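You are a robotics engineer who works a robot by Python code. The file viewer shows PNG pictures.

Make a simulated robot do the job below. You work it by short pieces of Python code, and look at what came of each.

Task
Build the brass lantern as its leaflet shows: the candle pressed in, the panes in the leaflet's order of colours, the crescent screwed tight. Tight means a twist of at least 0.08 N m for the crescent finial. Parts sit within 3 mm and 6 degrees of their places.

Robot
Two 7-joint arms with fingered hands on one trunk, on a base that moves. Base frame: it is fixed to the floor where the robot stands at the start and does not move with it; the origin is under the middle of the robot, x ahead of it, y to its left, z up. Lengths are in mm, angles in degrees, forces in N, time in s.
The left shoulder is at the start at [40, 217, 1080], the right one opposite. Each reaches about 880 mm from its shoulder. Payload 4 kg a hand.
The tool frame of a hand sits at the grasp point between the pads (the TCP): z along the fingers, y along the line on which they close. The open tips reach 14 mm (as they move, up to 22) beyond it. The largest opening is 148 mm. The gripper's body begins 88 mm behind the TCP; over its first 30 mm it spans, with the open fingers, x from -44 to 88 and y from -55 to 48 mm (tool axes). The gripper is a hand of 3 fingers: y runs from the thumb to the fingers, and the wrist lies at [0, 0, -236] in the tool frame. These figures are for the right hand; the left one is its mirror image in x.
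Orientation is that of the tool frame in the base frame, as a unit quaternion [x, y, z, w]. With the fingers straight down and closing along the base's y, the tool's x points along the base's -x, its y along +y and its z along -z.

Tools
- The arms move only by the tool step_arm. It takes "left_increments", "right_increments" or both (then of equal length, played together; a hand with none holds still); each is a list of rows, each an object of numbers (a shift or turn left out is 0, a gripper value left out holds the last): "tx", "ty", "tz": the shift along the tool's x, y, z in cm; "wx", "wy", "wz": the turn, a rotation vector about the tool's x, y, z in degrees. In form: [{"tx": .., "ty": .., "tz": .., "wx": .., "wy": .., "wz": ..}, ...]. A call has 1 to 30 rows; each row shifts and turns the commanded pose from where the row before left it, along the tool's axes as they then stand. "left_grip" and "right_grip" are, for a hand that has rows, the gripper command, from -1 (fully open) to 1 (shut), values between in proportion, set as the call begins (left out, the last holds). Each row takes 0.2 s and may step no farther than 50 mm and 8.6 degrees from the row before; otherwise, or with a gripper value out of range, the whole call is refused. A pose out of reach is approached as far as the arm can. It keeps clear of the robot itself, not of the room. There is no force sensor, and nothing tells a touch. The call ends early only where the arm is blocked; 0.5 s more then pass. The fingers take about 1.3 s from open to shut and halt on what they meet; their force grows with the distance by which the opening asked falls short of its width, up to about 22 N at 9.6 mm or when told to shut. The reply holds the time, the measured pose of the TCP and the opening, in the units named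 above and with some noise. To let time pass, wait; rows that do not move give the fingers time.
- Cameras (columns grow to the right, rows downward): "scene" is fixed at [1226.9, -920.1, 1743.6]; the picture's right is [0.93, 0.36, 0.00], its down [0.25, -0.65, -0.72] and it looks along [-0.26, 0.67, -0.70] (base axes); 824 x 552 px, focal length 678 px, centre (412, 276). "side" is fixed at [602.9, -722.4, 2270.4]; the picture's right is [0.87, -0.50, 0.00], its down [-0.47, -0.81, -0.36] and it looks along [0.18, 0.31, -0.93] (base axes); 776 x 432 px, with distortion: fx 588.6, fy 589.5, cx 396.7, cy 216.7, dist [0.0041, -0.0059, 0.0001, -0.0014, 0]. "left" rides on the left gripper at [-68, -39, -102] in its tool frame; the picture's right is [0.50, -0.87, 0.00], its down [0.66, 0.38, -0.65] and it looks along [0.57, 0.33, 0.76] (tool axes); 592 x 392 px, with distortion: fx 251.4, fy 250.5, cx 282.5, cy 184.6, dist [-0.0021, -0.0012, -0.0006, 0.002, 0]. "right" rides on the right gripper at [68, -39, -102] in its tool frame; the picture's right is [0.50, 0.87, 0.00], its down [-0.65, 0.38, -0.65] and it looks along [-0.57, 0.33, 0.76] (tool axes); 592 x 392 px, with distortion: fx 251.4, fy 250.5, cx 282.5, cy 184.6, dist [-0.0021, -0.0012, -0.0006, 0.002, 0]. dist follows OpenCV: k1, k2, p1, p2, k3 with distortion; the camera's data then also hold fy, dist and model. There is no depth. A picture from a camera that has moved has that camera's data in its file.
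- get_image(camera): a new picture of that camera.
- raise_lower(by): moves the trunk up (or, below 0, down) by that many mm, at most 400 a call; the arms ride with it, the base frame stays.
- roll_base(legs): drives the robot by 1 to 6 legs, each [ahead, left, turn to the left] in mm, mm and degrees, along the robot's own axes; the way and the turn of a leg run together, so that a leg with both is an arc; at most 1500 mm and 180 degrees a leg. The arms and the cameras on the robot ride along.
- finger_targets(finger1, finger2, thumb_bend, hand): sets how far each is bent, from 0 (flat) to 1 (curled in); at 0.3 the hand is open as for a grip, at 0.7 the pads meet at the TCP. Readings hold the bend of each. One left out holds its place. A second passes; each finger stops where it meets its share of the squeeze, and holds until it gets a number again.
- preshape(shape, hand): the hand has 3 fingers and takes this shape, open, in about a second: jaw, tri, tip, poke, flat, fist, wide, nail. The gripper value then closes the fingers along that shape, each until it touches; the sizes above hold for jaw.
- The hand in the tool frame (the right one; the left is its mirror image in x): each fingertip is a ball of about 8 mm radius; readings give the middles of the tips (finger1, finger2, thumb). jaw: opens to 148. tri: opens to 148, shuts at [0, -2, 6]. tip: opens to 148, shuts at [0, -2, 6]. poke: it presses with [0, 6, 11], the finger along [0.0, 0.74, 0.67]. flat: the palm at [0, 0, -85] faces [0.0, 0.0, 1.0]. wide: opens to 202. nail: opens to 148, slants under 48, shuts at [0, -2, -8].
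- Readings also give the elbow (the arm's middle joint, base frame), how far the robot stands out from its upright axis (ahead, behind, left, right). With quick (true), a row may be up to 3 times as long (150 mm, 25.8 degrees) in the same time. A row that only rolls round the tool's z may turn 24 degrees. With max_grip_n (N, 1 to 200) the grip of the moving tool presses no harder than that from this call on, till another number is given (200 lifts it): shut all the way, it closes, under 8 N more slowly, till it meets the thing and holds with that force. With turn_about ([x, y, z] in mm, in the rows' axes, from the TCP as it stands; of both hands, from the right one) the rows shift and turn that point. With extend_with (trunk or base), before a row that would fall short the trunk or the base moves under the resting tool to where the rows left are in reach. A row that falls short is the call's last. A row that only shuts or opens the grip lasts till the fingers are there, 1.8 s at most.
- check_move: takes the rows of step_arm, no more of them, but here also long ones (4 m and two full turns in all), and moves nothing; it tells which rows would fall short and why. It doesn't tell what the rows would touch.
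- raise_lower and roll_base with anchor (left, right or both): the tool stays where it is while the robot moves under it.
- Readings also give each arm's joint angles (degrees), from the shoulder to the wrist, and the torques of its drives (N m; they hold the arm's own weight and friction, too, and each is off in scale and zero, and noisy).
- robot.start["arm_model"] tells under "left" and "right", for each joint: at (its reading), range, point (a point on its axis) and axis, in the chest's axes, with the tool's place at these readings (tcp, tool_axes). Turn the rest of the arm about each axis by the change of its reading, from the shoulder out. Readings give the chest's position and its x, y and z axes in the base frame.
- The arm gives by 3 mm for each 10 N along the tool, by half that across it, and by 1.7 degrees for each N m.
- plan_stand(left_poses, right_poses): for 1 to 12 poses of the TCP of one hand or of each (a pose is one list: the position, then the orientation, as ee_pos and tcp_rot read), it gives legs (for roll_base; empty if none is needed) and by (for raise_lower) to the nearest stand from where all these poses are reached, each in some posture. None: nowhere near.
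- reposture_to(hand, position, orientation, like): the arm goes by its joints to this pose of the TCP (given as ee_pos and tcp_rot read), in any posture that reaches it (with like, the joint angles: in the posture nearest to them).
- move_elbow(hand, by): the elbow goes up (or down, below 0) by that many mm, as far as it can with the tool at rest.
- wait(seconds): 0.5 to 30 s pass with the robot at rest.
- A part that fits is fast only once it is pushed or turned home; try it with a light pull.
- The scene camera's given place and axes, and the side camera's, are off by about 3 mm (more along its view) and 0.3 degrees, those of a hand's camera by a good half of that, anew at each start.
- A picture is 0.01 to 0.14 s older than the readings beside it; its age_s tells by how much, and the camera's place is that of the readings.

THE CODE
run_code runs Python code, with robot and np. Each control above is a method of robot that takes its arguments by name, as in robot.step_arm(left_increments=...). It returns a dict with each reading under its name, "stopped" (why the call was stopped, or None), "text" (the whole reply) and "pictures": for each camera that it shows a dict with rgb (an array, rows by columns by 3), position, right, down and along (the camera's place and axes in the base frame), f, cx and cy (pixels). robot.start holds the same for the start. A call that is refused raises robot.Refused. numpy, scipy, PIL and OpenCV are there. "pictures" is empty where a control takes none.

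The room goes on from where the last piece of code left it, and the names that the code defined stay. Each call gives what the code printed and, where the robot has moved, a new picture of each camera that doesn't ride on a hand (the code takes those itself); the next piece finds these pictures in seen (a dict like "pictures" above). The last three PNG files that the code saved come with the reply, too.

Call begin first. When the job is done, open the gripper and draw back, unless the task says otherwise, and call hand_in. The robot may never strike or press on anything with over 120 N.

Request:
begin()

```text
The code runs in /workdir/runs/start0.
clock: 0.0
left_ee_pos: [552.4, 133.2, 1132.2]
left_tcp_rot: [0.001, 1.0, 0.0, 0.001]
left_width: 147.9
left_shape: jaw
left_bend: [0.3, 0.3, 0.3]
left_fingertips: [[-71.2, 40.9, 6.5], [71.0, 40.7, 6.8], [0.3, -82.2, 6.5]]
left_joint angles: [127.6, 16.4, -107.9, 59.7, -102.6, 129.2, -94.9]
left_joint torques: [18.58, -0.21, 5.42, -2.34, -0.16, 0.14, -0.06]
left_elbow: [332.1, 290.0, 1292.0]
right_ee_pos: [388.2, -230.1, 1048.4]
right_tcp_rot: [-0.001, 1.0, 0.001, -0.001]
right_width: 148.1
right_shape: jaw
right_bend: [0.3, 0.3, 0.3]
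right_fingertips: [[71.2, 41.3, 5.8], [-71.0, 40.6, 5.4], [0.1, -81.5, 6.0]]
right_joint angles: [109.9, 48.0, -74.8, 115.4, -119.7, 142.5, 108.1]
right_joint torques: [14.89, -0.62, 4.78, -1.92, -0.02, 0.05, -0.17]
right_elbow: [286.7, -470.6, 1178.4]
trunk travel left (down, up): [-250.0, 256.0]
robot x, y, heading: [-2.3, -1.5, -0.2]
stands out: [647.0, 276.0, 369.0, 540.0]
chest position: [5.1, -0.2, 1078.7]
chest axes: [[1.0, 0.0, -0.0045], [0.0, 1.0, 0.0008], [0.0045, -0.0008, 1.0]]
at 0 s; pictures: scene, side
```

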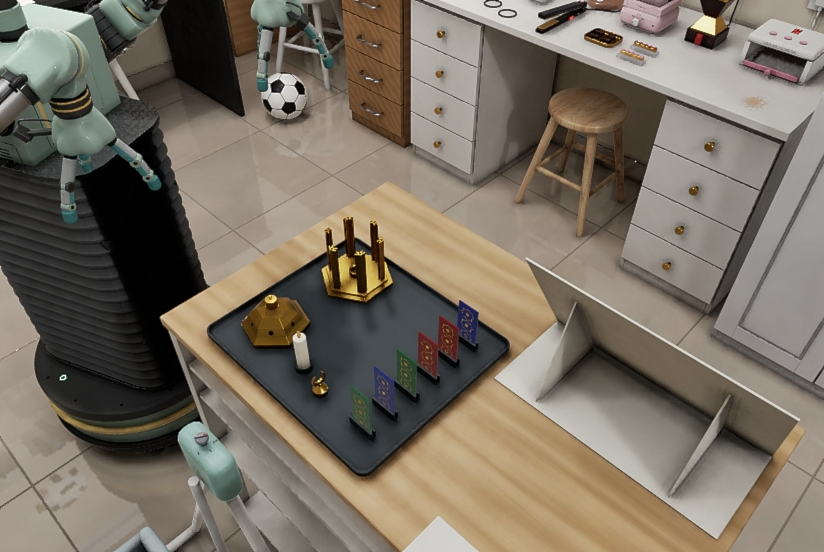

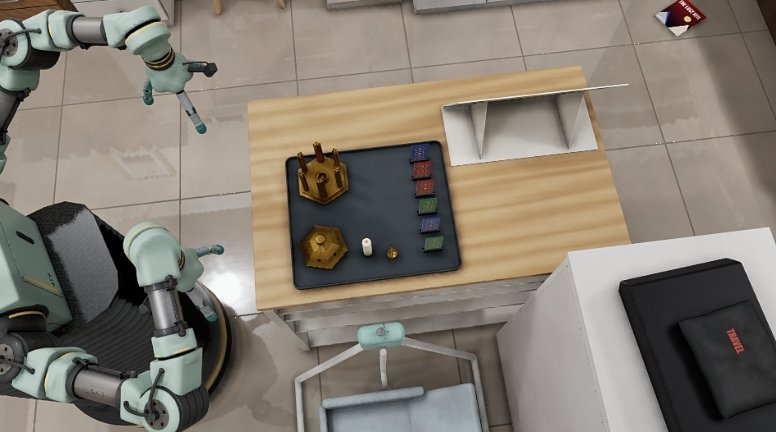

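```python
import os, json
from PIL import Image
print(os.getcwd())
print({k:(v if k not in('pictures',) else list(v.keys())) for k,v in robot.start.items()})
P=robot.start['pictures']
for c in P: print(c,{k:v for k,v in P[c].items() if k!='rgb'})
def crop(p,box,s,name):
    im=Image.fromarray(p['rgb'] if isinstance(p,dict) else p).crop(box)
    im=im.resize((int(im.width*s),int(im.height*s)),Image.BICUBIC); im.save(name)
crop(P['scene'],(190,190,530,490),3.5,'a.png')
l=robot.get_image(camera='left'); r=robot.get_image(camera='right')
print(l['text']); print({k:v for k,v in l['pictures']['left'].items() if k!='rgb'})
crop(l['pictures']['left'],(0,0,592,392),2,'b.png')
crop(r['pictures']['right'],(0,0,592,392),2,'c.png')
```

```text
/workdir/runs/start0
{'stopped': None, 'text': 'clock: 0.0\nleft_ee_pos: [552.4, 133.2, 1132.2]\nleft_tcp_rot: [0.001, 1.0, 0.0, 0.001]\nleft_width: 147.9\nleft_shape: jaw\nleft_bend: [0.3, 0.3, 0.3]\nleft_fingertips: [[-71.2, 40.9, 6.5], [71.0, 40.7, 6.8], [0.3, -82.2, 6.5]]\nleft_joint angles: [127.6, 16.4, -107.9, 59.7, -102.6, 129.2, -94.9]\nleft_joint torques: [18.58, -0.21, 5.42, -2.34, -0.16, 0.14, -0.06]\nleft_elbow: [332.1, 290.0, 1292.0]\nright_ee_pos: [388.2, -230.1, 1048.4]\nright_tcp_rot: [-0.001, 1.0, 0.001, -0.001]\nright_width: 148.1\nright_shape: jaw\nright_bend: [0.3, 0.3, 0.3]\nright_fingertips: [[71.2, 41.3, 5.8], [-71.0, 40.6, 5.4], [0.1, -81.5, 6.0]]\nright_joint angles: [109.9, 48.0, -74.8, 115.4, -119.7, 142.5, 108.1]\nright_joint torques: [14.89, -0.62, 4.78, -1.92, -0.02, 0.05, -0.17]\nright_elbow: [286.7, -470.6, 1178.4]\ntrunk travel left (down, up): [-250.0, 256.0]\nrobot x, y, heading: [-2.3, -1.5, -0.2]\nstands out: [647.0, 276.0, 369.0, 540.0]\nchest position: [5.1, -0.2, 1078.7]\nchest axes: [[1.0, 0.0, -0.0045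], [0.0, 1.0, 0.0008], [0.0045, -0.0008, 1.0]]', 'clock': 0.0, 'left_ee_pos': [552.4, 133.2, 1132.2], 'left_tcp_rot': [0.001, 1.0, 0.0, 0.001], 'left_width': 147.9, 'left_shape': 'jaw', 'left_bend': [0.3, 0.3, 0.3], 'left_fingertips': [[-71.2, 40.9, 6.5], [71.0, 40.7, 6.8], [0.3, -82.2, 6.5]], 'left_joint angles': [127.6, 16.4, -107.9, 59.7, -102.6, 129.2, -94.9], 'left_joint torques': [18.58, -0.21, 5.42, -2.34, -0.16, 0.14, -0.06], 'left_elbow': [332.1, 290.0, 1292.0], 'right_ee_pos': [388.2, -230.1, 1048.4], 'right_tcp_rot': [-0.001, 1.0, 0.001, -0.001], 'right_width': 148.1, 'right_shape': 'jaw', 'right_bend': [0.3, 0.3, 0.3], 'right_fingertips': [[71.2, 41.3, 5.8], [-71.0, 40.6, 5.4], [0.1, -81.5, 6.0]], 'right_joint angles': [109.9, 48.0, -74.8, 115.4, -119.7, 142.5, 108.1], 'right_joint torques': [14.89, -0.62, 4.78, -1.92, -0.02, 0.05, -0.17], 'right_elbow': [286.7, -470.6, 1178.4], 'trunk travel left (down, up)': [-250.0, 256.0], 'robot x, y, heading': [-2.3, -1.5, -0.2], 'stands out': [647.0, 276.0, 369.0, 540.0], 'chest position': [5.1, -0.2, 1078.7], 'chest axes': [[1.0, 0.0, -0.0045], [0.0, 1.0, 0.0008], [0.0045, -0.0008, 1.0]], 'pictures': ['scene', 'right', 'left', 'side'], 'arm_model': {'left': {'at': [127.58, 16.38, -107.86, 59.67, -102.6, 129.22, -94.95], 'range': [[-66.0, 170.0], [-23.0, 147.0], [-147.0, 147.0], [2.0, 144.0], [-164.0, 164.0], [-164.0, 164.0], [-172.0, 172.0]], 'point': [[35.1, 147.2, 0.9], [35.1, 217.4, 0.8], [118.2, 248.3, 65.3], [323.9, 293.1, 213.4], [402.2, 256.9, 250.3], [539.7, 134.9, 293.9], [540.1, 134.9, 238.9]], 'axis': [[0.0, -1.0, 0.0008], [-0.6134, 0.0006, 0.7897], [-0.7577, -0.2824, -0.5883], [0.5156, 0.2937, -0.8049], [-0.728, 0.6456, -0.2307], [-0.0795, 0.8632, 0.4986], [-0.0082, 0.0011, 1.0]], 'slides': [False, False,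 False, False, False, False, False], 'tcp': [541.6, 134.7, 58.2], 'tool_axes': [[-1.0, -0.0009, -0.0082], [-0.0009, 1.0, -0.0011], [0.0082, -0.0011, -1.0]]}, 'right': {'at': [109.88, 48.0, -74.76, 115.39, -119.73, 142.54, 108.06], 'range': [[-66.0, 170.0], [-23.0, 147.0], [-147.0, 147.0], [2.0, 144.0], [-164.0, 164.0], [-164.0, 164.0], [-172.0, 172.0]], 'point': [[35.1, -145.6, 1.1], [35.1, -215.7, 1.2], [104.0, -297.1, 26.5], [282.1, -467.7, 100.3], [329.5, -399.3, 143.7], [378.0, -228.9, 209.2], [378.5, -228.9, 154.2]], 'axis': [[0.0, -1.0, 0.0008], [0.3442, -0.0007, -0.9389], [0.6283, -0.7429, 0.2309], [-0.5156, -0.1753, 0.8387], [0.2569, 0.9022, 0.3465], [-0.2647, 0.8229, -0.5028], [0.0078, -0.0006, -1.0]], 'slides': [False, False, False, False, False, False, False], 'tcp': [379.9, -229.0, -26.5], 'tool_axes': [[-1.0, -0.0002, -0.0079], [-0.0002, 1.0, -0.0007], [0.0078, -0.0006, -1.0]]}}}
scene {'position': array([1226.9, -920.1, 1743.6]), 'right': array([0.9322, 0.3618, 0.    ]), 'down': array([ 0.2517, -0.6486, -0.7183]), 'along': array([-0.2599,  0.6696, -0.6957]), 'f': 678.3, 'cx': 412.0, 'cy': 276.0, 'age_s': 0.082}
right {'position': array([ 321. , -268.3, 1150.5]), 'right': array([-0.5001,  0.866 ,  0.0014]), 'down': array([0.6558, 0.3777, 0.6536]), 'along': array([ 0.5655,  0.3278, -0.7568]), 'f': 251.4, 'cx': 282.5, 'cy': 184.6, 'fy': 250.5, 'dist': array([-0.0021, -0.0012, -0.0006,  0.002 ,  0.    ]), 'model': 'radial', 'age_s': 0.035}
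left {'position': array([ 620.7,   93.3, 1234. ]), 'right': array([-0.4985, -0.8669,  0.0013]), 'down': array([-0.6552,  0.3777,  0.6543]), 'along': array([-0.5677,  0.3253, -0.7563]), 'f': 251.4, 'cx': 282.5, 'cy': 184.6, 'fy': 250.5, 'dist': array([-0.0021, -0.0012, -0.0006,  0.002 ,  0.    ]), 'model': 'radial', 'age_s': 0.042}
side {'position': array([ 602.9, -722.4, 2270.4]), 'right': array([ 0.8652, -0.5014,  0.    ]), 'down': array([-0.4684, -0.8083, -0.3567]), 'along': array([ 0.1788,  0.3086, -0.9342]), 'f': 588.6, 'cx': 396.7, 'cy': 216.7, 'fy': 589.5, 'dist': array([ 0.0041, -0.0059,  0.0001, -0.0014,  0.    ]), 'model': 'radial', 'age_s': 0.084}
taken
{'position': array([ 620.7,   93.3, 1234. ]), 'right': array([-0.4985, -0.8669,  0.0013]), 'down': array([-0.6552,  0.3777,  0.6543]), 'along': array([-0.5677,  0.3253, -0.7563]), 'f': 251.4, 'cx': 282.5, 'cy': 184.6, 'fy': 250.5, 'dist': array([-0.0021, -0.0012, -0.0006,  0.002 ,  0.    ]), 'model': 'radial', 'age_s': 0.042}
at 0 s; pictures: a.png, b.png, c.png
```

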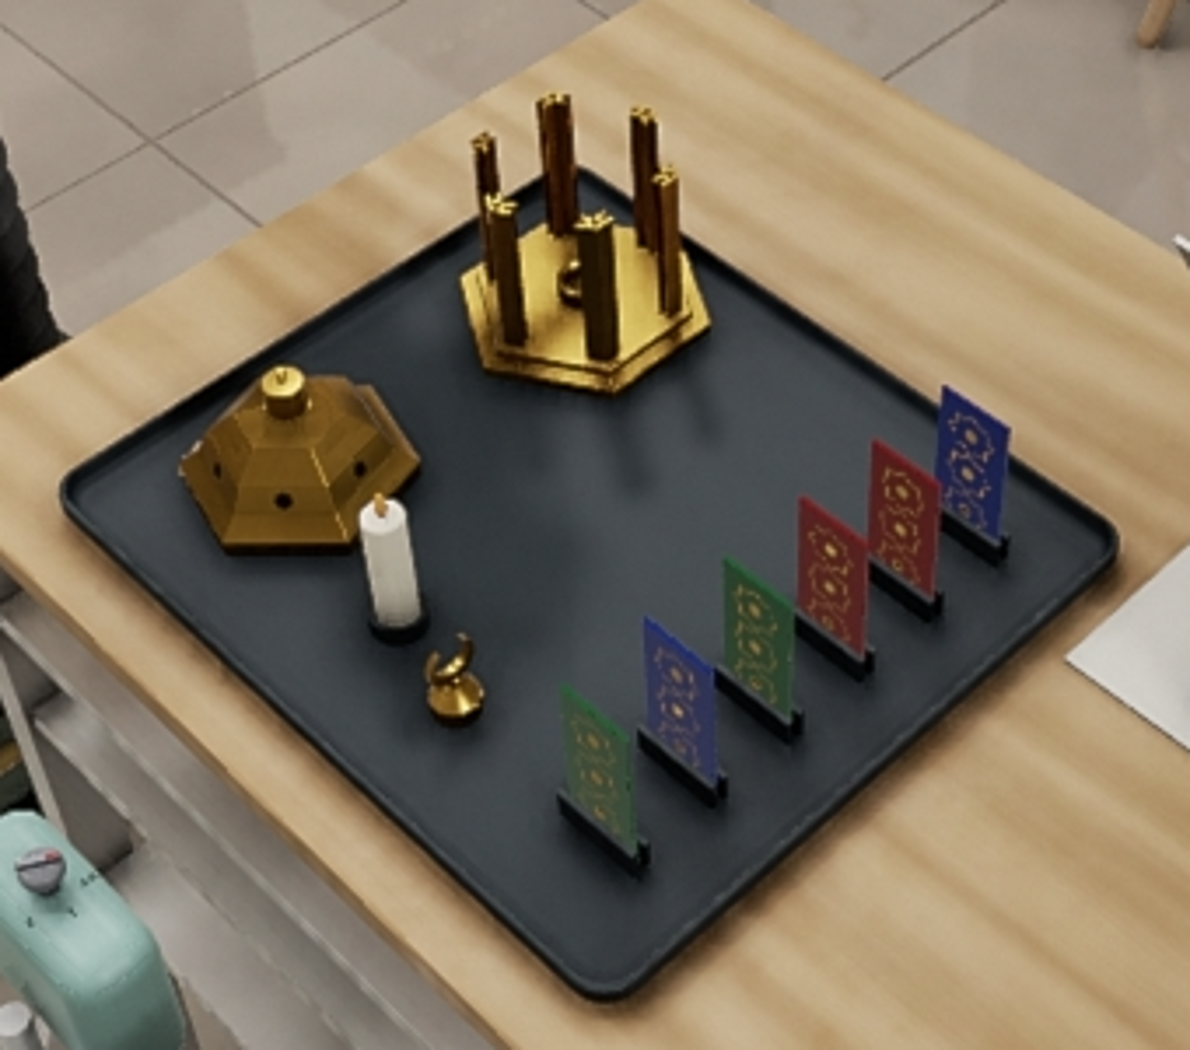

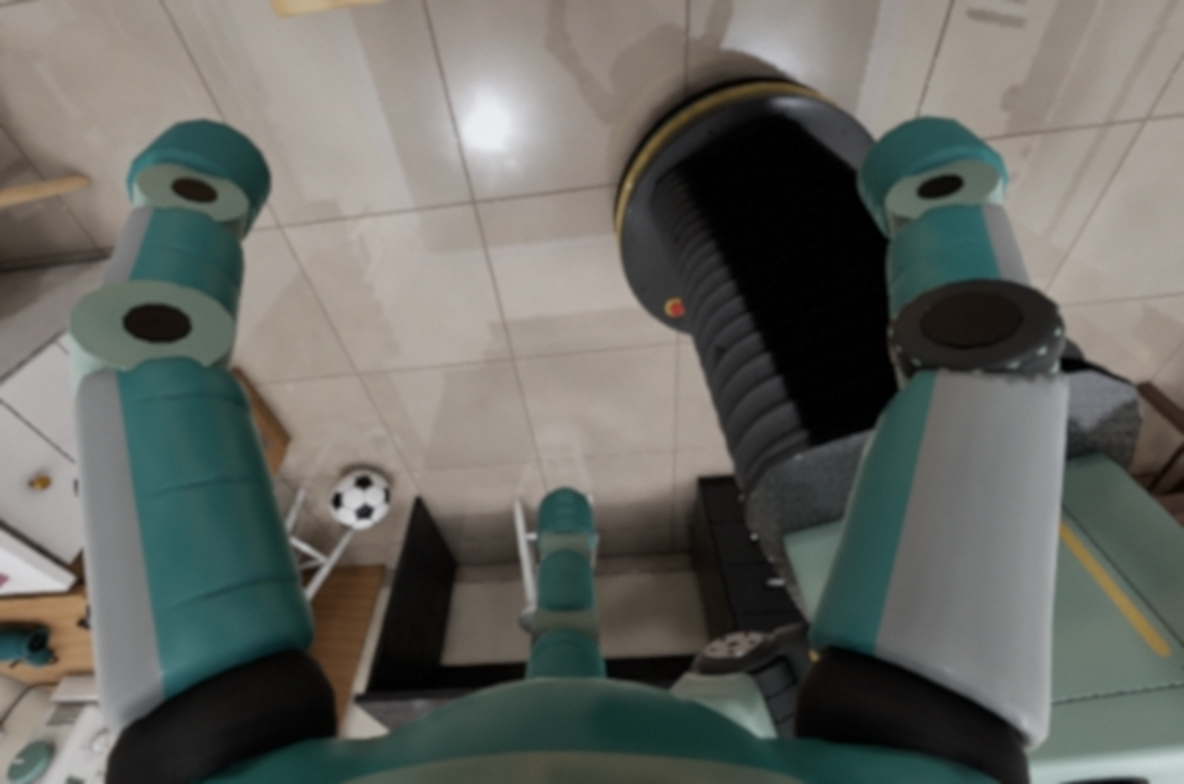

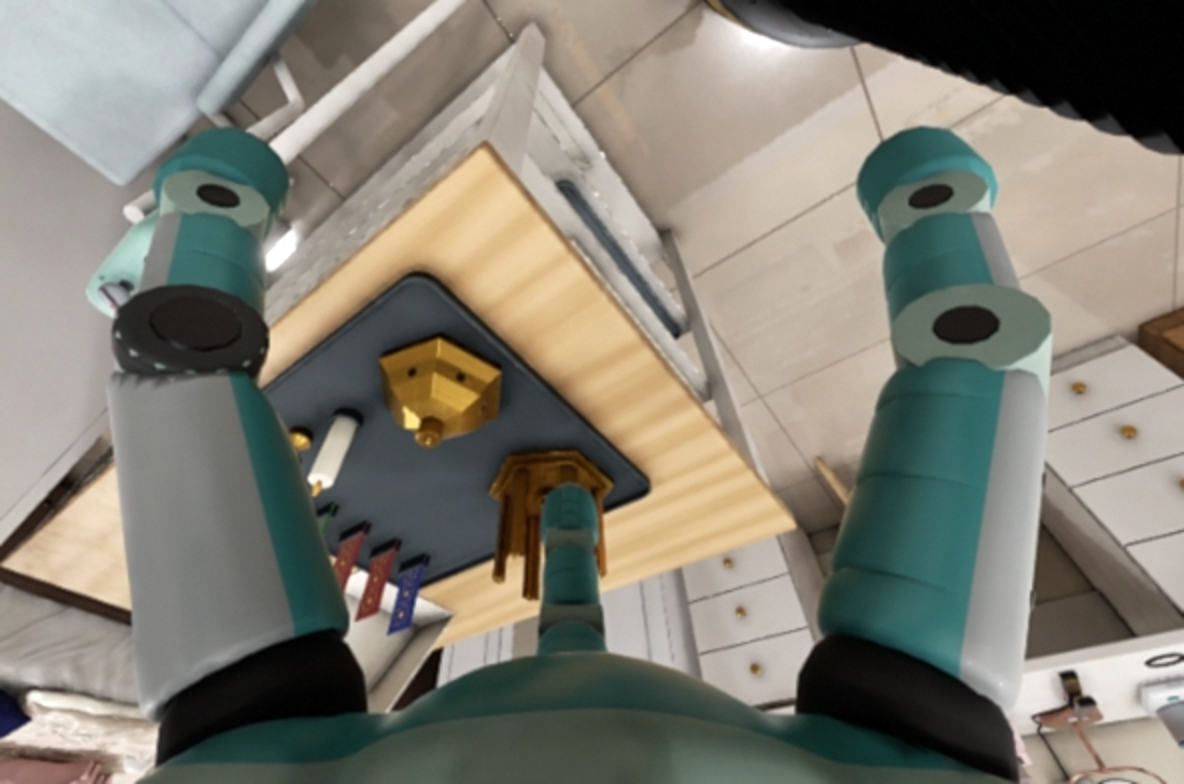

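```python
import cv2
from scipy.spatial.transform import Rotation as Rot
np.set_printoptions(precision=1,suppress=True,linewidth=160)
def Kd(p):
    K=np.array([[p['f'],0,p['cx']],[0,p.get('fy',p['f']),p['cy']],[0,0,1.]])
    d=np.array(p.get('dist',np.zeros(5)),float)
    return K,d
def camR(p):
    M=np.array([p['right'],p['down'],p['along']],float).T
    u,s,vt=np.linalg.svd(M); return u@vt
def ray(p,uv):
    K,d=Kd(p)
    x=cv2.undistortPoints(np.array([[uv]],float),K,d)[0,0]
    v=camR(p)@np.array([x[0],x[1],1]); return np.array(p['position'],float),v/np.linalg.norm(v)
def proj(p,X):
    K,d=Kd(p); X=np.atleast_2d(np.array(X,float))
    Xc=(X-np.array(p['position']))@camR(p)
    return cv2.projectPoints(Xc,np.zeros(3),np.zeros(3),K,d)[0][:,0]
def tri(*obs):
    A=np.zeros((3,3));b=np.zeros(3);rs=[]
    for p,uv in obs:
        o,v=ray(p,uv);M=np.eye(3)-np.outer(v,v);A+=M;b+=M@o;rs.append((o,M))
    X=np.linalg.solve(A,b)
    return X,np.array([np.linalg.norm(M@(X-o)) for o,M in rs])
def onz(p,uv,z):
    o,v=ray(p,uv);return o+v*(z-o[2])/v[2]
S,D=P['scene'],P['side']
for n,a,b in [('tNR',(161,319),(257,309)),('tNL',(388,182),(248,101)),('tFL',(804,430),(582,66)),('lf1',(527,258),(443,105)),('lf2',(799,419),(628,85)),('sb1',(495,378),(451,166)),('sb2',(717,538),(597,149)),('rooftop',(271,298),(319,237)),('candle',(299,334),(366,240)),('cres',(320,388),(392,254)),('cup',(354,271),(323,180)),('paneG',(361,410),(433,244)),('paneB',(468,322),(419,152))]:
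    print(n,*tri((S,a),(D,b)))
crop(D,(270,125,480,300),5,'a.png')
```

```text
tNR [ 451.1 -266.6  766.6] [1.5 1.5]
tNL [691.9 305.8 768.3] [3.5 3.5]
tFL [1608.8  -93.4  778.5] [4.8 4.8]
lf1 [1103.1  -94.4  991.1] [5.6 5.6]
lf2 [1499.2 -303.2 1039.3] [2.4 2.4]
sb1 [1097.3 -173.6  772.5] [1.7 1.7]
sb2 [1484.7 -337.5  773. ] [2.6 2.6]
rooftop [ 674.2 -204.5  850.1] [3. 3.]
candle [ 772.  -276.5  867.2] [2.4 2.4]
cres [ 823.  -318.   789.2] [0.4 0.4]
cup [762.9 -45.3 805.3] [0.3 0.3]
paneG [ 921.5 -358.9  830.3] [0.5 0.5]
paneB [1024.5 -115.7  831.9] [1.5 1.5]
at 0 s; pictures: a.png
```

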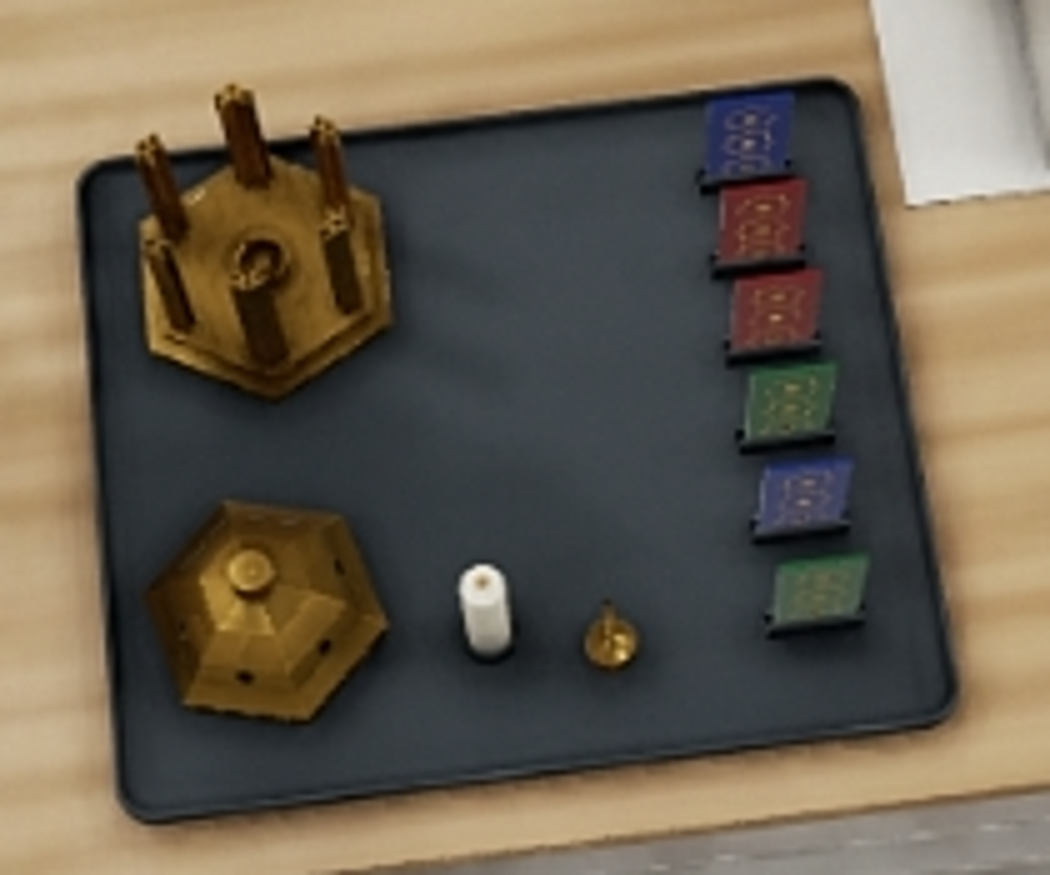

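```python
th=np.radians(-23.2)
U=np.array([np.cos(th),np.sin(th),0]);V=np.array([-np.sin(th),np.cos(th),0]);Z=np.array([0,0,1.])
def uv(X): return np.array([X@U,X@V,X[2]])
for n,a in [('stool1',(517,203)),('stool2',(581,236)),('stool3',(622,200)),('desk1',(411,152)),('desk2',(471,183)),('desk3',(622,267)),('desk4',(712,313)),('drw',(352,120)),('drw2',(404,147)),('ball',(285,120)),('blk',(243,115)),('ward',(713,335)),('ward2',(823,397)),('tableleg',(217,466))]:
    X=onz(S,a,0);print(n,X,uv(X))
for n,a in [('tNR',(161,319)),('tNL',(388,182)),('tFL',(804,430))]:
    X=onz(S,a,770);print(n,X,uv(X))
for n,a in [('tNR',(257,309)),('tNL',(248,101)),('tFL',(582,66))]:
    X=onz(D,a,770);print(n,X,uv(X))
for n,a in [('book',(680,18)),('base',(236,345)),('tleg',(310,348))]:
    X=onz(D,a,0);print(n,X,uv(X))
crop(S,(0,150,330,552),2.5,'a.png')
crop(D,(0,150,400,432),2.5,'b.png')
```

```text
stool1 [ 824.6 1322.6    0. ] [ 236.9 1540.5    0. ]
stool2 [1113.6 1209.5    0. ] [ 547.  1550.4    0. ]
stool3 [1228.4 1501.     0. ] [ 537.7 1863.5    0. ]
desk1 [ 277.6 1513.2    0. ] [-340.9 1500.2    0. ]
desk2 [ 604.1 1386.3    0. ] [   9.1 1512.2    0. ]
desk3 [1291.4 1087.9   -0. ] [ 758.4 1508.6   -0. ]
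desk4 [1621.1  964.3    0. ] [1110.1 1525.     0. ]
drw [ -88.6 1665.7    0. ] [-737.6 1496.1    0. ]
drw2 [ 232.8 1539.5    0. ] [-392.5 1506.7    0. ]
ball [-391.2 1548.3    0. ] [-969.5 1269.     0. ]
blk [-605.3 1514.7    0. ] [-1153.1  1153.7     0. ]
ward [1630.9  859.3    0. ] [1160.5 1432.3    0. ]
ward2 [1967.4  716.2    0. ] [1526.1 1433.3    0. ]
tableleg [ 337.7 -173.7    0. ] [378.9 -26.6   0. ]
tNR [ 453.4 -270.4  770. ] [523.3 -70.  770. ]
tNL [691.6 299.3 770. ] [517.8 547.6 770. ]
tFL [1607.8  -90.9  770. ] [1513.6  549.9  770. ]
tNR [ 452.1 -266.2  770. ] [520.4 -66.6 770. ]
tNL [693.9 308.  770. ] [516.5 556.5 770. ]
tFL [1619.8  -86.4  770. ] [1522.8  558.7  770. ]
book [2706.2  224.8    0. ] [2398.8 1272.7    0. ]
base [ 246.6 -117.5    0. ] [272.9 -10.9   0. ]
tleg [ 484.9 -268.9    0. ] [551.6 -56.1   0. ]
at 0 s; pictures: a.png, b.png
```

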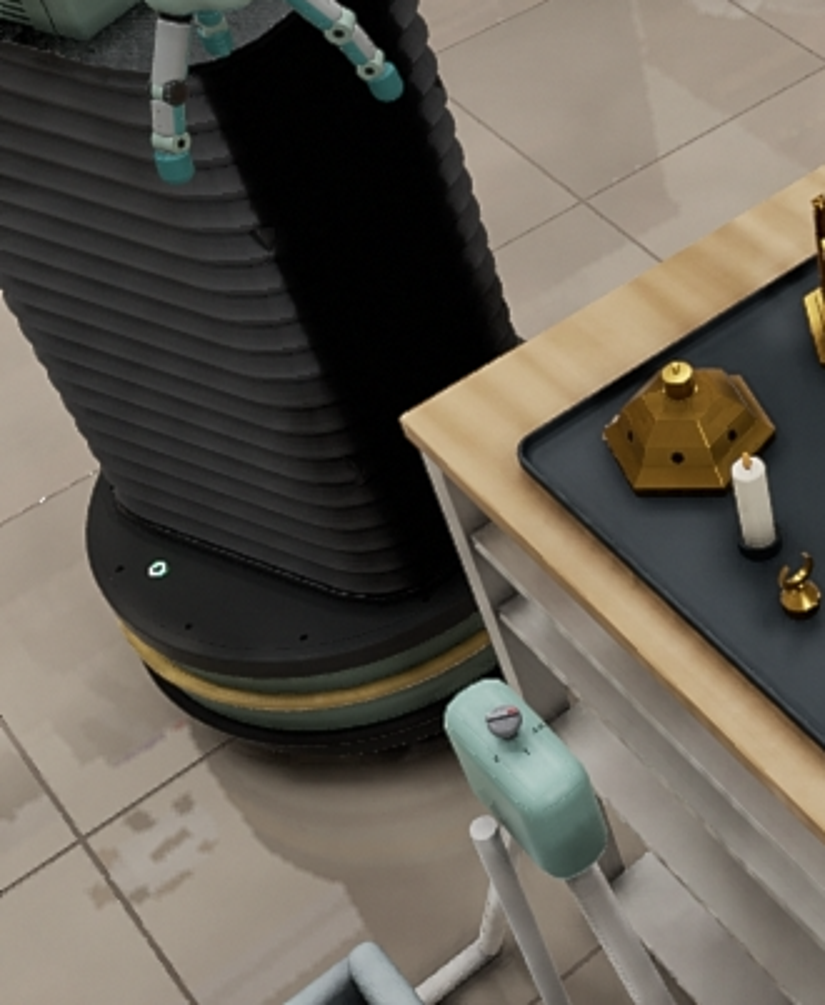

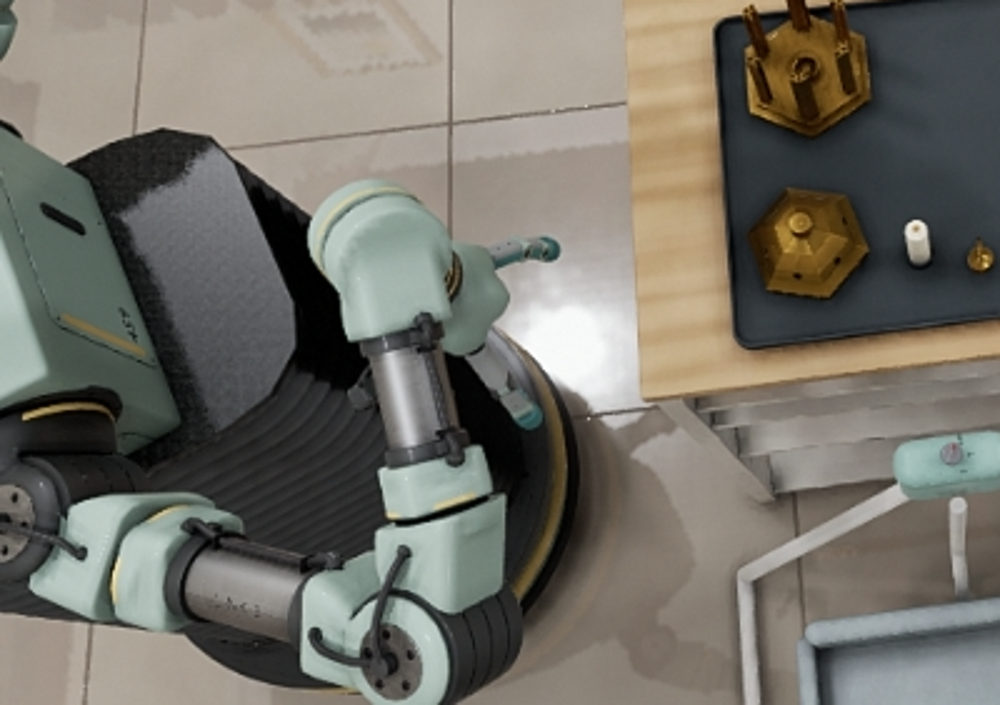

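```python
st={}
def upd(r):
    global st
    st=dict(st); st.update({k:v for k,v in r.items() if k not in('pictures',)})
    if r.get('stopped'): print('STOPPED:',r['stopped'])
    return r
upd(robot.start)
def W(u,v,z): return u*U+v*V+z*Z
def basepose():
    x,y,h=st['robot x, y, heading']; return np.array([x,y,0.]),h
def drive_to(u,v):
    p,h=basepose(); d=W(u,v,0)-p; a=np.radians(h)
    r=upd(robot.roll_base(legs=[[float(d[0]*np.cos(a)+d[1]*np.sin(a)),float(-d[0]*np.sin(a)+d[1]*np.cos(a)),0]]))
    p,h=basepose(); print('base uv',uv(p),'head rel',h-np.degrees(th)); return r
def turn_to(hrel):
    p,h=basepose(); r=upd(robot.roll_base(legs=[[0,0,float(hrel+np.degrees(th)-h)]]))
    p,h=basepose(); print('base uv',uv(p),'head rel',h-np.degrees(th)); return r
upd(robot.raise_lower(by=120))
drive_to(100,920)
r=turn_to(0)
print(r['text'])
```

```text
base uv [102.9 916.2   0. ] head rel 23.5
base uv [ 95.1 915.9   0. ] head rel 0.09999999999999787
clock: 9.0
left_ee_pos: [1011.3, 708.1, 1252.1]
left_tcp_rot: [0.2, 0.98, 0.0, 0.0]
left_width: 147.9
left_shape: jaw
left_bend: [0.3, 0.3, 0.3]
left_fingertips: [[-71.2, 40.9, 6.5], [71.0, 40.7, 6.8], [0.3, -82.2, 6.5]]
left_joint angles: [127.9, 16.1, -108.2, 59.1, -102.5, 129.7, -95.7]
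left_joint torques: [18.26, -1.0, 5.75, -2.36, -0.13, 0.14, -0.04]
left_elbow: [865.2, 940.9, 1410.2]
right_ee_pos: [719.8, 438.3, 1168.6]
right_tcp_rot: [0.2, 0.98, 0.0, 0.0]
right_width: 148.1
right_shape: jaw
right_bend: [0.3, 0.3, 0.3]
right_fingertips: [[71.2, 41.3, 5.8], [-71.0, 40.6, 5.4], [0.1, -81.5, 6.0]]
right_joint angles: [110.3, 47.9, -75.0, 115.1, -119.4, 142.6, 107.9]
right_joint torques: [15.32, -0.05, 4.65, -1.56, 0.0, 0.01, -0.22]
right_elbow: [527.9, 259.4, 1297.2]
trunk travel left (down, up): [-367.0, 138.0]
robot x, y, heading: [448.2, 804.4, -23.1]
stands out: [647.0, 276.0, 369.0, 539.0]
chest position: [455.7, 799.0, 1196.2]
chest axes: [[0.9193, -0.3935, -0.0047], [0.3935, 0.9193, 0.0], [0.0043, -0.0018, 1.0]]
at 9 s; pictures: scene, side
```

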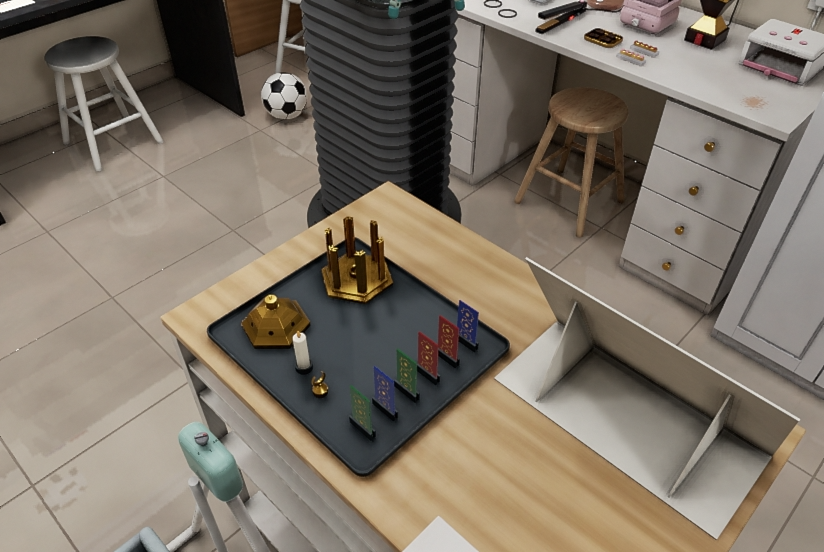

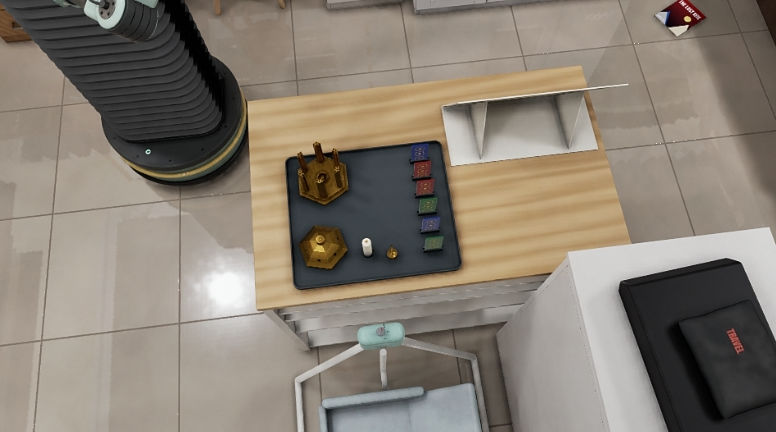

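```python
from scipy.optimize import least_squares
AM=robot.start['arm_model']
def pose(h): return np.array(st[h+'_ee_pos'],float),Rot.from_quat(st[h+'_tcp_rot']).as_matrix()
def fk_chest(h,q,full=False):
    m=AM[h];R=np.eye(3);t=np.zeros(3);pts=[]
    for i in range(7):
        a=np.array(m['axis'][i]);a=a/np.linalg.norm(a);p=np.array(m['point'][i])
        pts.append(R@p+t)
        Ri=Rot.from_rotvec(a*np.radians(q[i]-m['at'][i])).as_matrix()
        t=R@(p-Ri@p)+t;R=R@Ri
    T=np.array(m['tool_axes']).T
    if full: return R@np.array(m['tcp'])+t,R@T,np.array(pts)
    return R@np.array(m['tcp'])+t,R@T
def chest(): return np.array(st['chest position']),np.array(st['chest axes']).T
def chest_at(u,v,hrel,z):
    Rz=Rot.from_euler('z',hrel+np.degrees(th),degrees=True).as_matrix()
    return W(u,v,z)+Rz@np.array([7,0,0]),Rz
def ik(h,p,R,q0=None,ch=None,margin=4):
    c,C=ch or chest(); pc=C.T@(p-c);Rc=C.T@R
    rg=np.array(AM[h]['range']);lo=rg[:,0]+margin;hi=rg[:,1]-margin
    q0=np.clip(np.array(q0 if q0 is not None else st[h+'_joint angles'],float),lo+.1,hi-.1)
    def f(q):
        a,b=fk_chest(h,q); return np.r_[a-pc,Rot.from_matrix(Rc.T@b).as_rotvec()*200,(q-q0)*0.004]
    s=least_squares(f,q0,bounds=(lo,hi),max_nfev=60)
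    return s.x,np.linalg.norm(s.fun[:6])
for h in('left','right'):
    a,b=fk_chest(h,st[h+'_joint angles']);c,C=chest();print(C@a+c,pose(h)[0])
def rows_to(p0,R0,p1,R1,step=25,astep=6):
    rv=Rot.from_matrix(R0.T@R1).as_rotvec()
    n=int(max(1,np.ceil(np.linalg.norm(p1-p0)/step),np.ceil(np.degrees(np.linalg.norm(rv))/astep)))
    rows=[];R=R0
    for i in range(n):
        d=R.T@((p1-p0)/n)/10;w=np.degrees(rv)/n
        rows.append(dict(tx=float(d[0]),ty=float(d[1]),tz=float(d[2]),wx=float(w[0]),wy=float(w[1]),wz=float(w[2])))
        R=R@Rot.from_rotvec(rv/n).as_matrix()
    return rows
def step(h,rows,grip=None,**kw):
    for i in range(0,len(rows),30):
        a={h+'_increments':rows[i:i+30]}
        if grip is not None:a[h+'_grip']=float(grip)
        r=upd(robot.step_arm(**a,**kw))
        if r.get('stopped'):break
    return r
def err(h,p,R):
    a,b=pose(h);return p-a,np.degrees(Rot.from_matrix(R@b.T).as_rotvec())
def move(h,p,R=None,stp=30,astep=7,grip=None,v=True,**kw):
    p0,R0=pose(h)
    if R is None:R=R0
    r=step(h,rows_to(p0,R0,np.array(p,float),R,stp,astep),grip,**kw)
    if v: print(h,'at',uv(pose(h)[0]),'err',*err(h,p,R),'q',np.array(st[h+'_joint angles']).round(),'w',st[h+'_width'])
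    return r
CAMT={'right':(np.array([68,-39,-102.]),None),'left':(np.array([-68,-39,-102.]),None)}
for h in('left','right'):
    p=np.array(robot.start[h+'_ee_pos']);R=Rot.from_quat(robot.start[h+'_tcp_rot']).as_matrix()
    CAMT[h]=(R.T@(P[h]['position']-p),R.T@camR(P[h]));print(CAMT[h][0],CAMT[h][1].round(3).tolist())
def lookpose(h,cpos,target,down):
    a=target-cpos;a/=np.linalg.norm(a);d=down-a*(down@a);d/=np.linalg.norm(d);r=np.cross(d,a)
    R=np.array([r,d,a]).T@CAMT[h][1].T
    return cpos-R@CAMT[h][0],R
p,R=lookpose('right',W(1270,700,1030),W(1270,400,930),Z)
print(uv(p),R)
for (u,v,hr) in [(750,920,0),(800,920,-30),(900,920,-45),(1000,920,-60),(900,920,-60),(900,950,-80)]:
    print(u,v,hr,*ik('right',p,R,ch=chest_at(u,v,hr,1196)))
```

```text
[1006.3  709.7 1254.7] [1011.3  708.1 1252.1]
[ 714.5  439.5 1169.9] [ 719.8  438.3 1168.6]
[ -68.6  -39.8 -101.7] [[0.497, 0.655, 0.57], [-0.868, 0.376, 0.324], [-0.002, -0.656, 0.755]]
[  67.5  -37.9 -102. ] [[0.498, -0.655, -0.568], [0.867, 0.378, 0.325], [0.001, -0.654, 0.756]]
[1269.3  581.4  981.8] [[ 0.8  0.6 -0.2]
 [ 0.5 -0.7 -0.5]
 [-0.4  0.3 -0.9]]
750 920 0 [  94.3   31.5  -98.3   65.7 -160.   153.3  168. ] 85.9722559642213
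800 920 -30 [  91.8   -9.3  -96.4   42.  -160.   142.   168. ] 63.53413452054822
900 920 -45 [  92.8  -10.8  -93.7   63.4 -160.   148.   168. ] 76.82094015844402
1000 920 -60 [  91.9  -10.5  -89.1   82.7 -160.   150.1  168. ] 84.4315225554103
900 920 -60 [  89.9  -19.   -86.2   64.7 -160.   137.   168. ] 65.65466407572302
900 950 -80 [  80.8  -19.   -77.8   79.4 -160.   116.3  168. ] 98.97266217674176
at 9 s; pictures: none, as the robot has not moved
```

```python
rng=np.random.default_rng(0)
def iks(h,p,R,ch=None,n=12,margin=6):
    rg=np.array(AM[h]['range']);out=[]
    for i in range(n):
        q,e=ik(h,p,R,rng.uniform(rg[:,0],rg[:,1]),ch,margin)
        if e<1: out.append(q)
    return out
import time;t=time.time()
for h,stands in [('right',[(800,920,-30),(1000,920,-60)]),('left',[(800,920,-30),(900,920,-60),(800,920,-60)])]:
    p,R=lookpose(h,W(1270,700,1030),W(1270,400,930),Z)
    for s in stands:
        ch=chest_at(*s,1196)
        print(h,s,'local',*ik(h,p,R,ch=ch))
        for q in iks(h,p,R,ch,8): print('    ',q,'elbow',uv(ch[1]@fk_chest(h,q,True)[2][3]+ch[0]))
print(time.time()-t)
```

```text
right (800, 920, -30) local [  91.8   -9.3  -96.4   42.  -160.   142.   168. ] 63.53413452054822
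     [ 106.3   -0.6 -119.8   77.9 -122.   104.6 -138.4] elbow [1050.3  561.  1286.8]
     [ 104.9    0.2 -117.4   77.9 -125.3  107.4 -139.8] elbow [1050.   556.3 1279.4]
right (1000, 920, -60) local [  91.9  -10.5  -89.1   82.7 -160.   150.1  168. ] 84.4315225554103
     [ 114.3  -12.5 -114.9  105.9 -121.3   96.2 -124.1] elbow [1087.9  547.8 1331.6]
left (800, 920, -30) local [  95.7   16.7 -101.3   88.7 -106.9   59.2  117.8] 0.0174227434492437
     [  50.7  -10.7  -19.    88.7   86.8 -145.4  -22.7] elbow [1162.2  872.5  994.1]
     [  57.     1.3  -36.3   88.7   91.1 -125.8  -22.2] elbow [1217.9  918.5 1019.5]
     [ 116.4    5.4 -136.5   88.7  -60.    25.3  112.1] elbow [1243.4  930.7 1341.2]
     [ 49.  -17.  -10.9  88.7 133.8 153.5  26. ] elbow [1133.6  848.6  992.3]
     [  67.3   11.1  -56.2   88.7   94.8 -103.8  -23.4] elbow [1264.4  956.  1073.8]
left (900, 920, -60) local [  76.4   49.3  -75.3  130.4 -145.4   94.5  141.5] 0.007680528440780458
     [  58.9   43.2  -51.8  130.4 -158.   115.2  123.6] elbow [1436.9  890.4 1067.8]
     [  58.9   43.2  -51.8  130.4 -158.   115.2  123.6] elbow [1436.9  890.4 1067.8]
     [  84.    50.1  -85.1  130.4 -141.9   87.3  147.3] elbow [1463.5  901.  1173.4]
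left (800, 920, -60) local [  82.9   59.3  -83.1  117.6 -129.6   77.5  128.8] 0.016254018201365697
     [ 70.   57.5 -65.7 117.6  95.9 -88.2  -6.5] elbow [1368.6  956.2 1133.9]
7.510412693023682
at 9 s; pictures: none, as the robot has not moved
```

```python
drive_to(800,930);turn_to(-30)
def repost(h,p,R,like=None):
    a=dict(hand=h,position=[float(x) for x in p],orientation=[float(x) for x in Rot.from_matrix(R).as_quat()])
    if like is not None:a['like']=[float(x) for x in like]
    r=upd(robot.reposture_to(**a))
    print(h,'at',uv(pose(h)[0]),'err',*err(h,p,R),'q',np.array(st[h+'_joint angles']).round())
    return r
def shape(h,s): return upd(robot.preshape(shape=s,hand=h))
def img(c):
    r=robot.get_image(camera=c); upd(r); return r['pictures'][c]
def show(p,name='a.png',s=2,box=None,rot=False):
    a=p['rgb'] if isinstance(p,dict) else p
    im=Image.fromarray(a)
    if box is not None: im=im.crop([int(x) for x in box])
    im=im.resize((int(im.width*s),int(im.height*s)),Image.BICUBIC)
    if rot: im=im.rotate(180)
    im.save(name)
p,R=lookpose('right',W(1270,760,1170),W(1270,400,1000),Z)
repost('right',p,R,[106,0,-119,78,-122,105,-138])
shape('right','wide')
a=img('right');show(a,rot=True)
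```

```text
base uv [798.2 927.9   0. ] head rel 0.0
base uv [799.9 930.1   0. ] head rel -30.000000000000004
Traceback (most recent call last):
  File "code7", line 20, in <module>
    repost('right',p,R,[106,0,-119,78,-122,105,-138])
    ~~~~~~^^^^^^^^^^^^^^^^^^^^^^^^^^^^^^^^^^^^^^^^^^^
  File "code7", line 6, in repost
    r=upd(robot.reposture_to(**a))
          ~~~~~~~~~~~~~~~~~~^^^^^
Refused: it found no way there; nothing moved
at 16 s; pictures: scene, side
```

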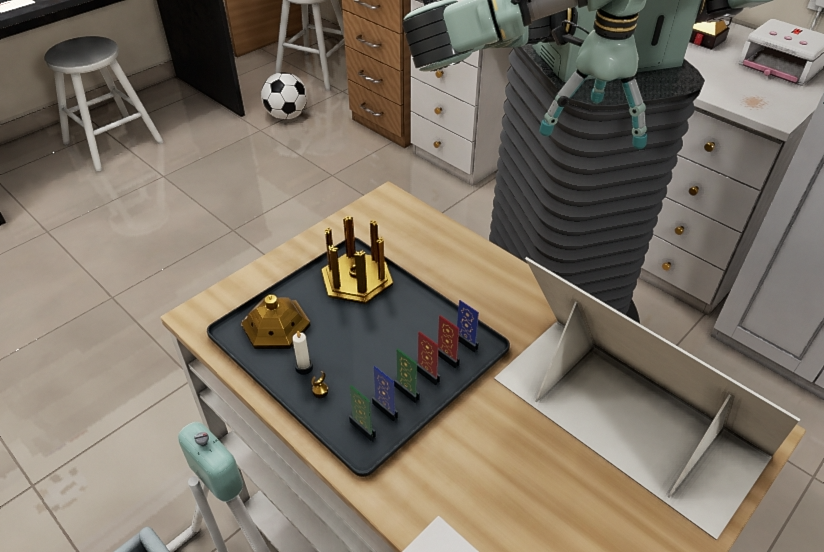

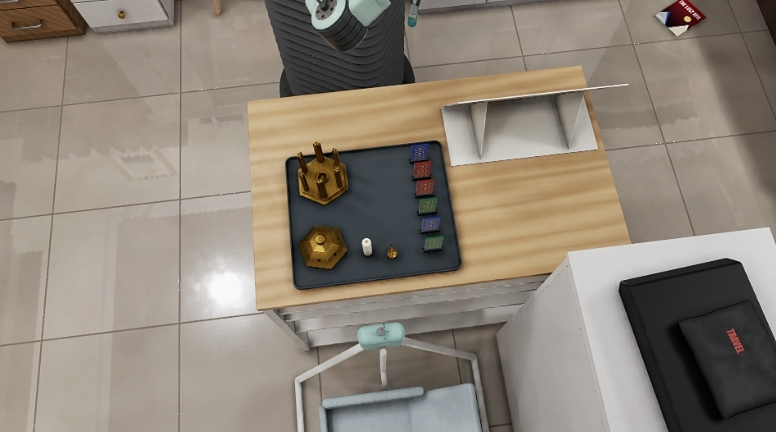

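```python
def shape(h,s): return upd(robot.preshape(shape=s,hand=h))
def img(c):
    r=robot.get_image(camera=c); upd(r); return r['pictures'][c]
def show(p,name='a.png',s=2,box=None,rot=False):
    a=p['rgb'] if isinstance(p,dict) else p
    im=Image.fromarray(a)
    if box is not None: im=im.crop([int(x) for x in box])
    im=im.resize((int(im.width*s),int(im.height*s)),Image.BICUBIC)
    if rot: im=im.rotate(180)
    im.save(name)
def check(h,p,R):
    p0,R0=pose(h);rows=rows_to(p0,R0,p,R,60,15)
    r=robot.check_move(**{h+'_increments':rows});print(r['text'][:600])
p,R=lookpose('left',W(1290,730,1130),W(1290,400,960),Z)
print(uv(p));check('left',p,R)
```

```text
[1289.3  618.7 1065. ]
every row is in reach
left fingertips at the last pose, as now bent (base frame): [[1376.0, 123.0, 1046.0], [1396.0, -10.0, 1091.0], [1507.0, 67.0, 1045.0]]
at 16 s; pictures: scene, side
```

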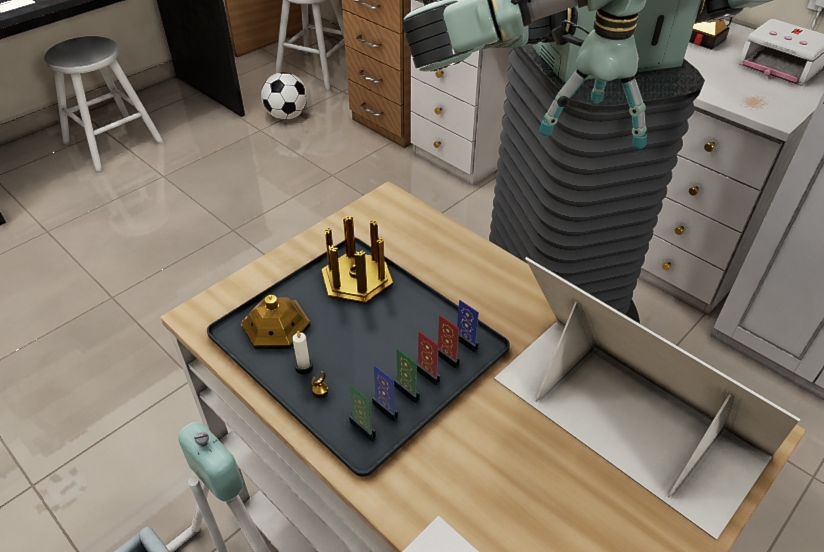

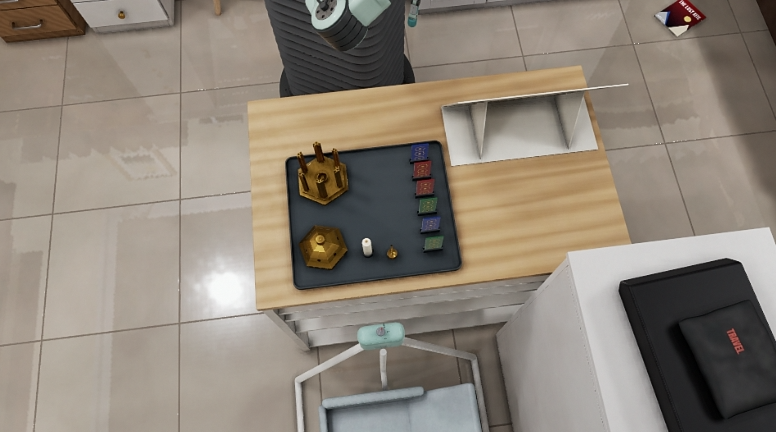

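```python
move('left',p,R)
shape('left','wide')
a=img('left');show(a,rot=True)
```

```text
left at [1287.9  618.2 1065.5] err [ 1.5 -0.2 -0.5] [-0.   0.2  0. ] q [  94.   16.  -79.   83. -120.   97.   98.] w 147.9
at 23 s; pictures: scene, side, a.png
```

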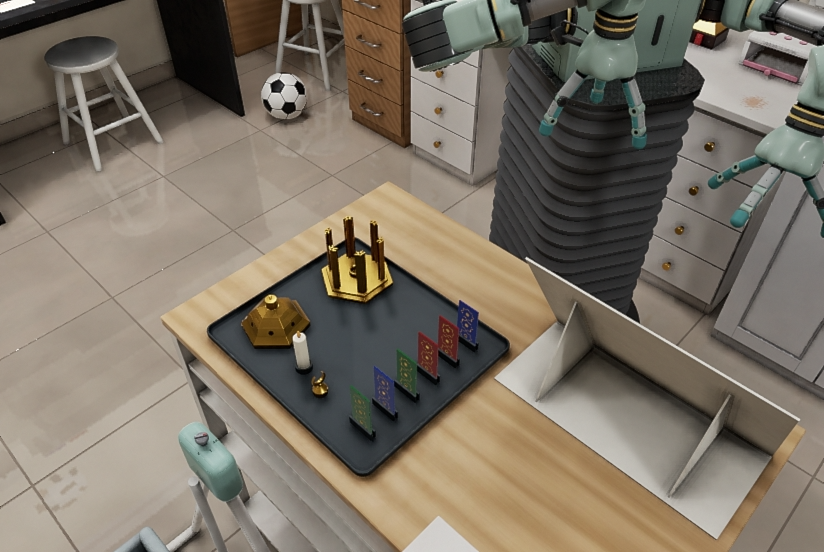

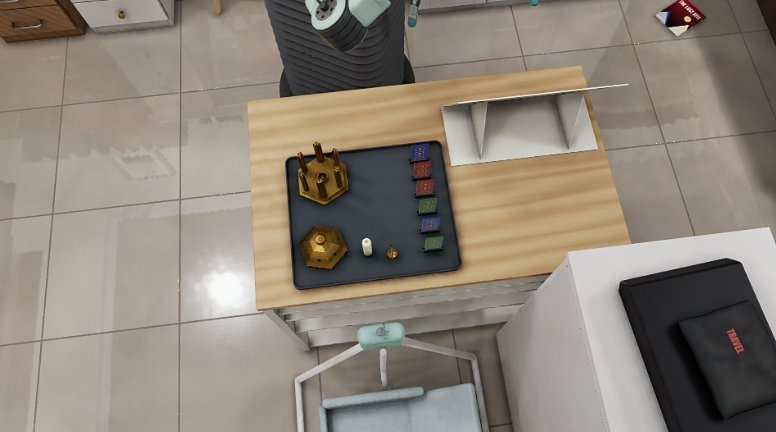

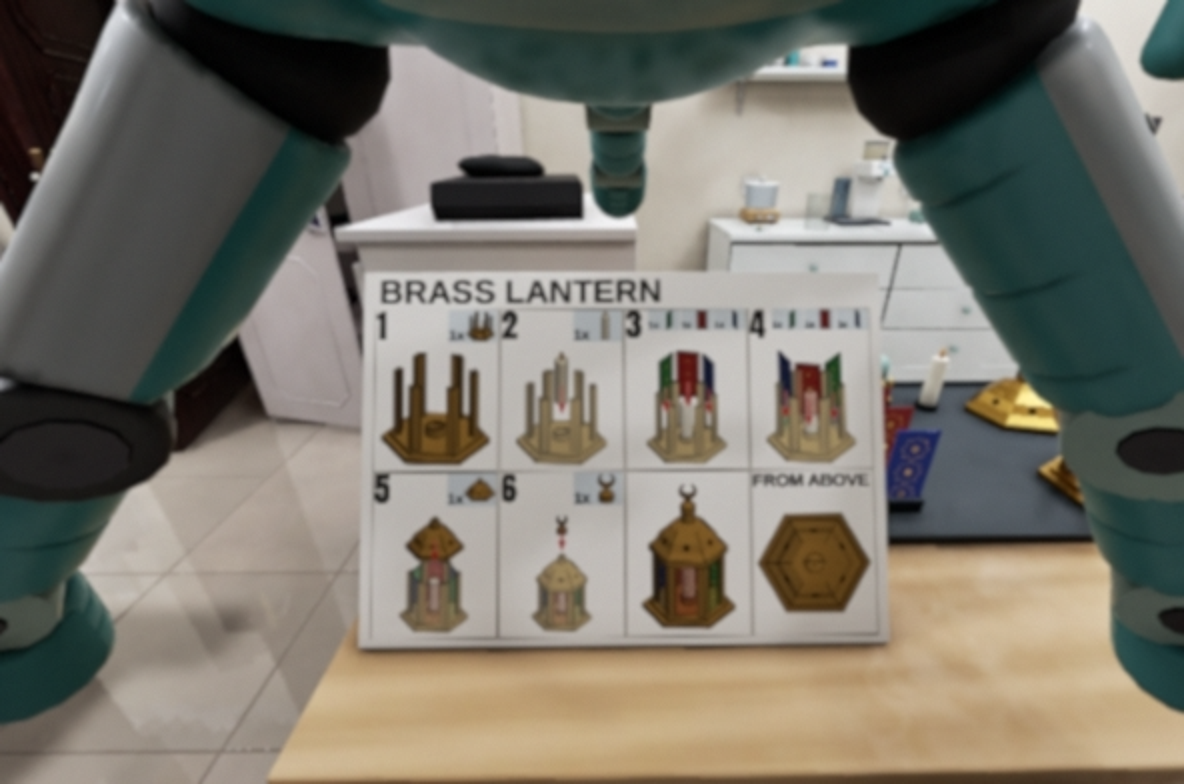

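```python
def ur(x,y,s=2): return (592-x/s-0.5,392-y/s-0.5)
A1,e=tri((a,ur(877,274)),(S,(527,258)));print(uv(A1),e)
A2,e=tri((a,ur(364,271)),(S,(799,419)));print(uv(A2),e)
B1=onz(a,ur(888,645),772);B2=onz(a,ur(359,650),772);print(uv(B1),uv(B2))
show(a,'a.png',4.5,box=(140,60,420,265),rot=True)
```

```text
[1076.3  310.5 1041.2] [3.9 3.9]
[1496.7  304.3 1044.6] [0.4 0.4]
[1064.8  453.3  772. ] [1498.   455.5  772. ]
at 23 s; pictures: a.png
```

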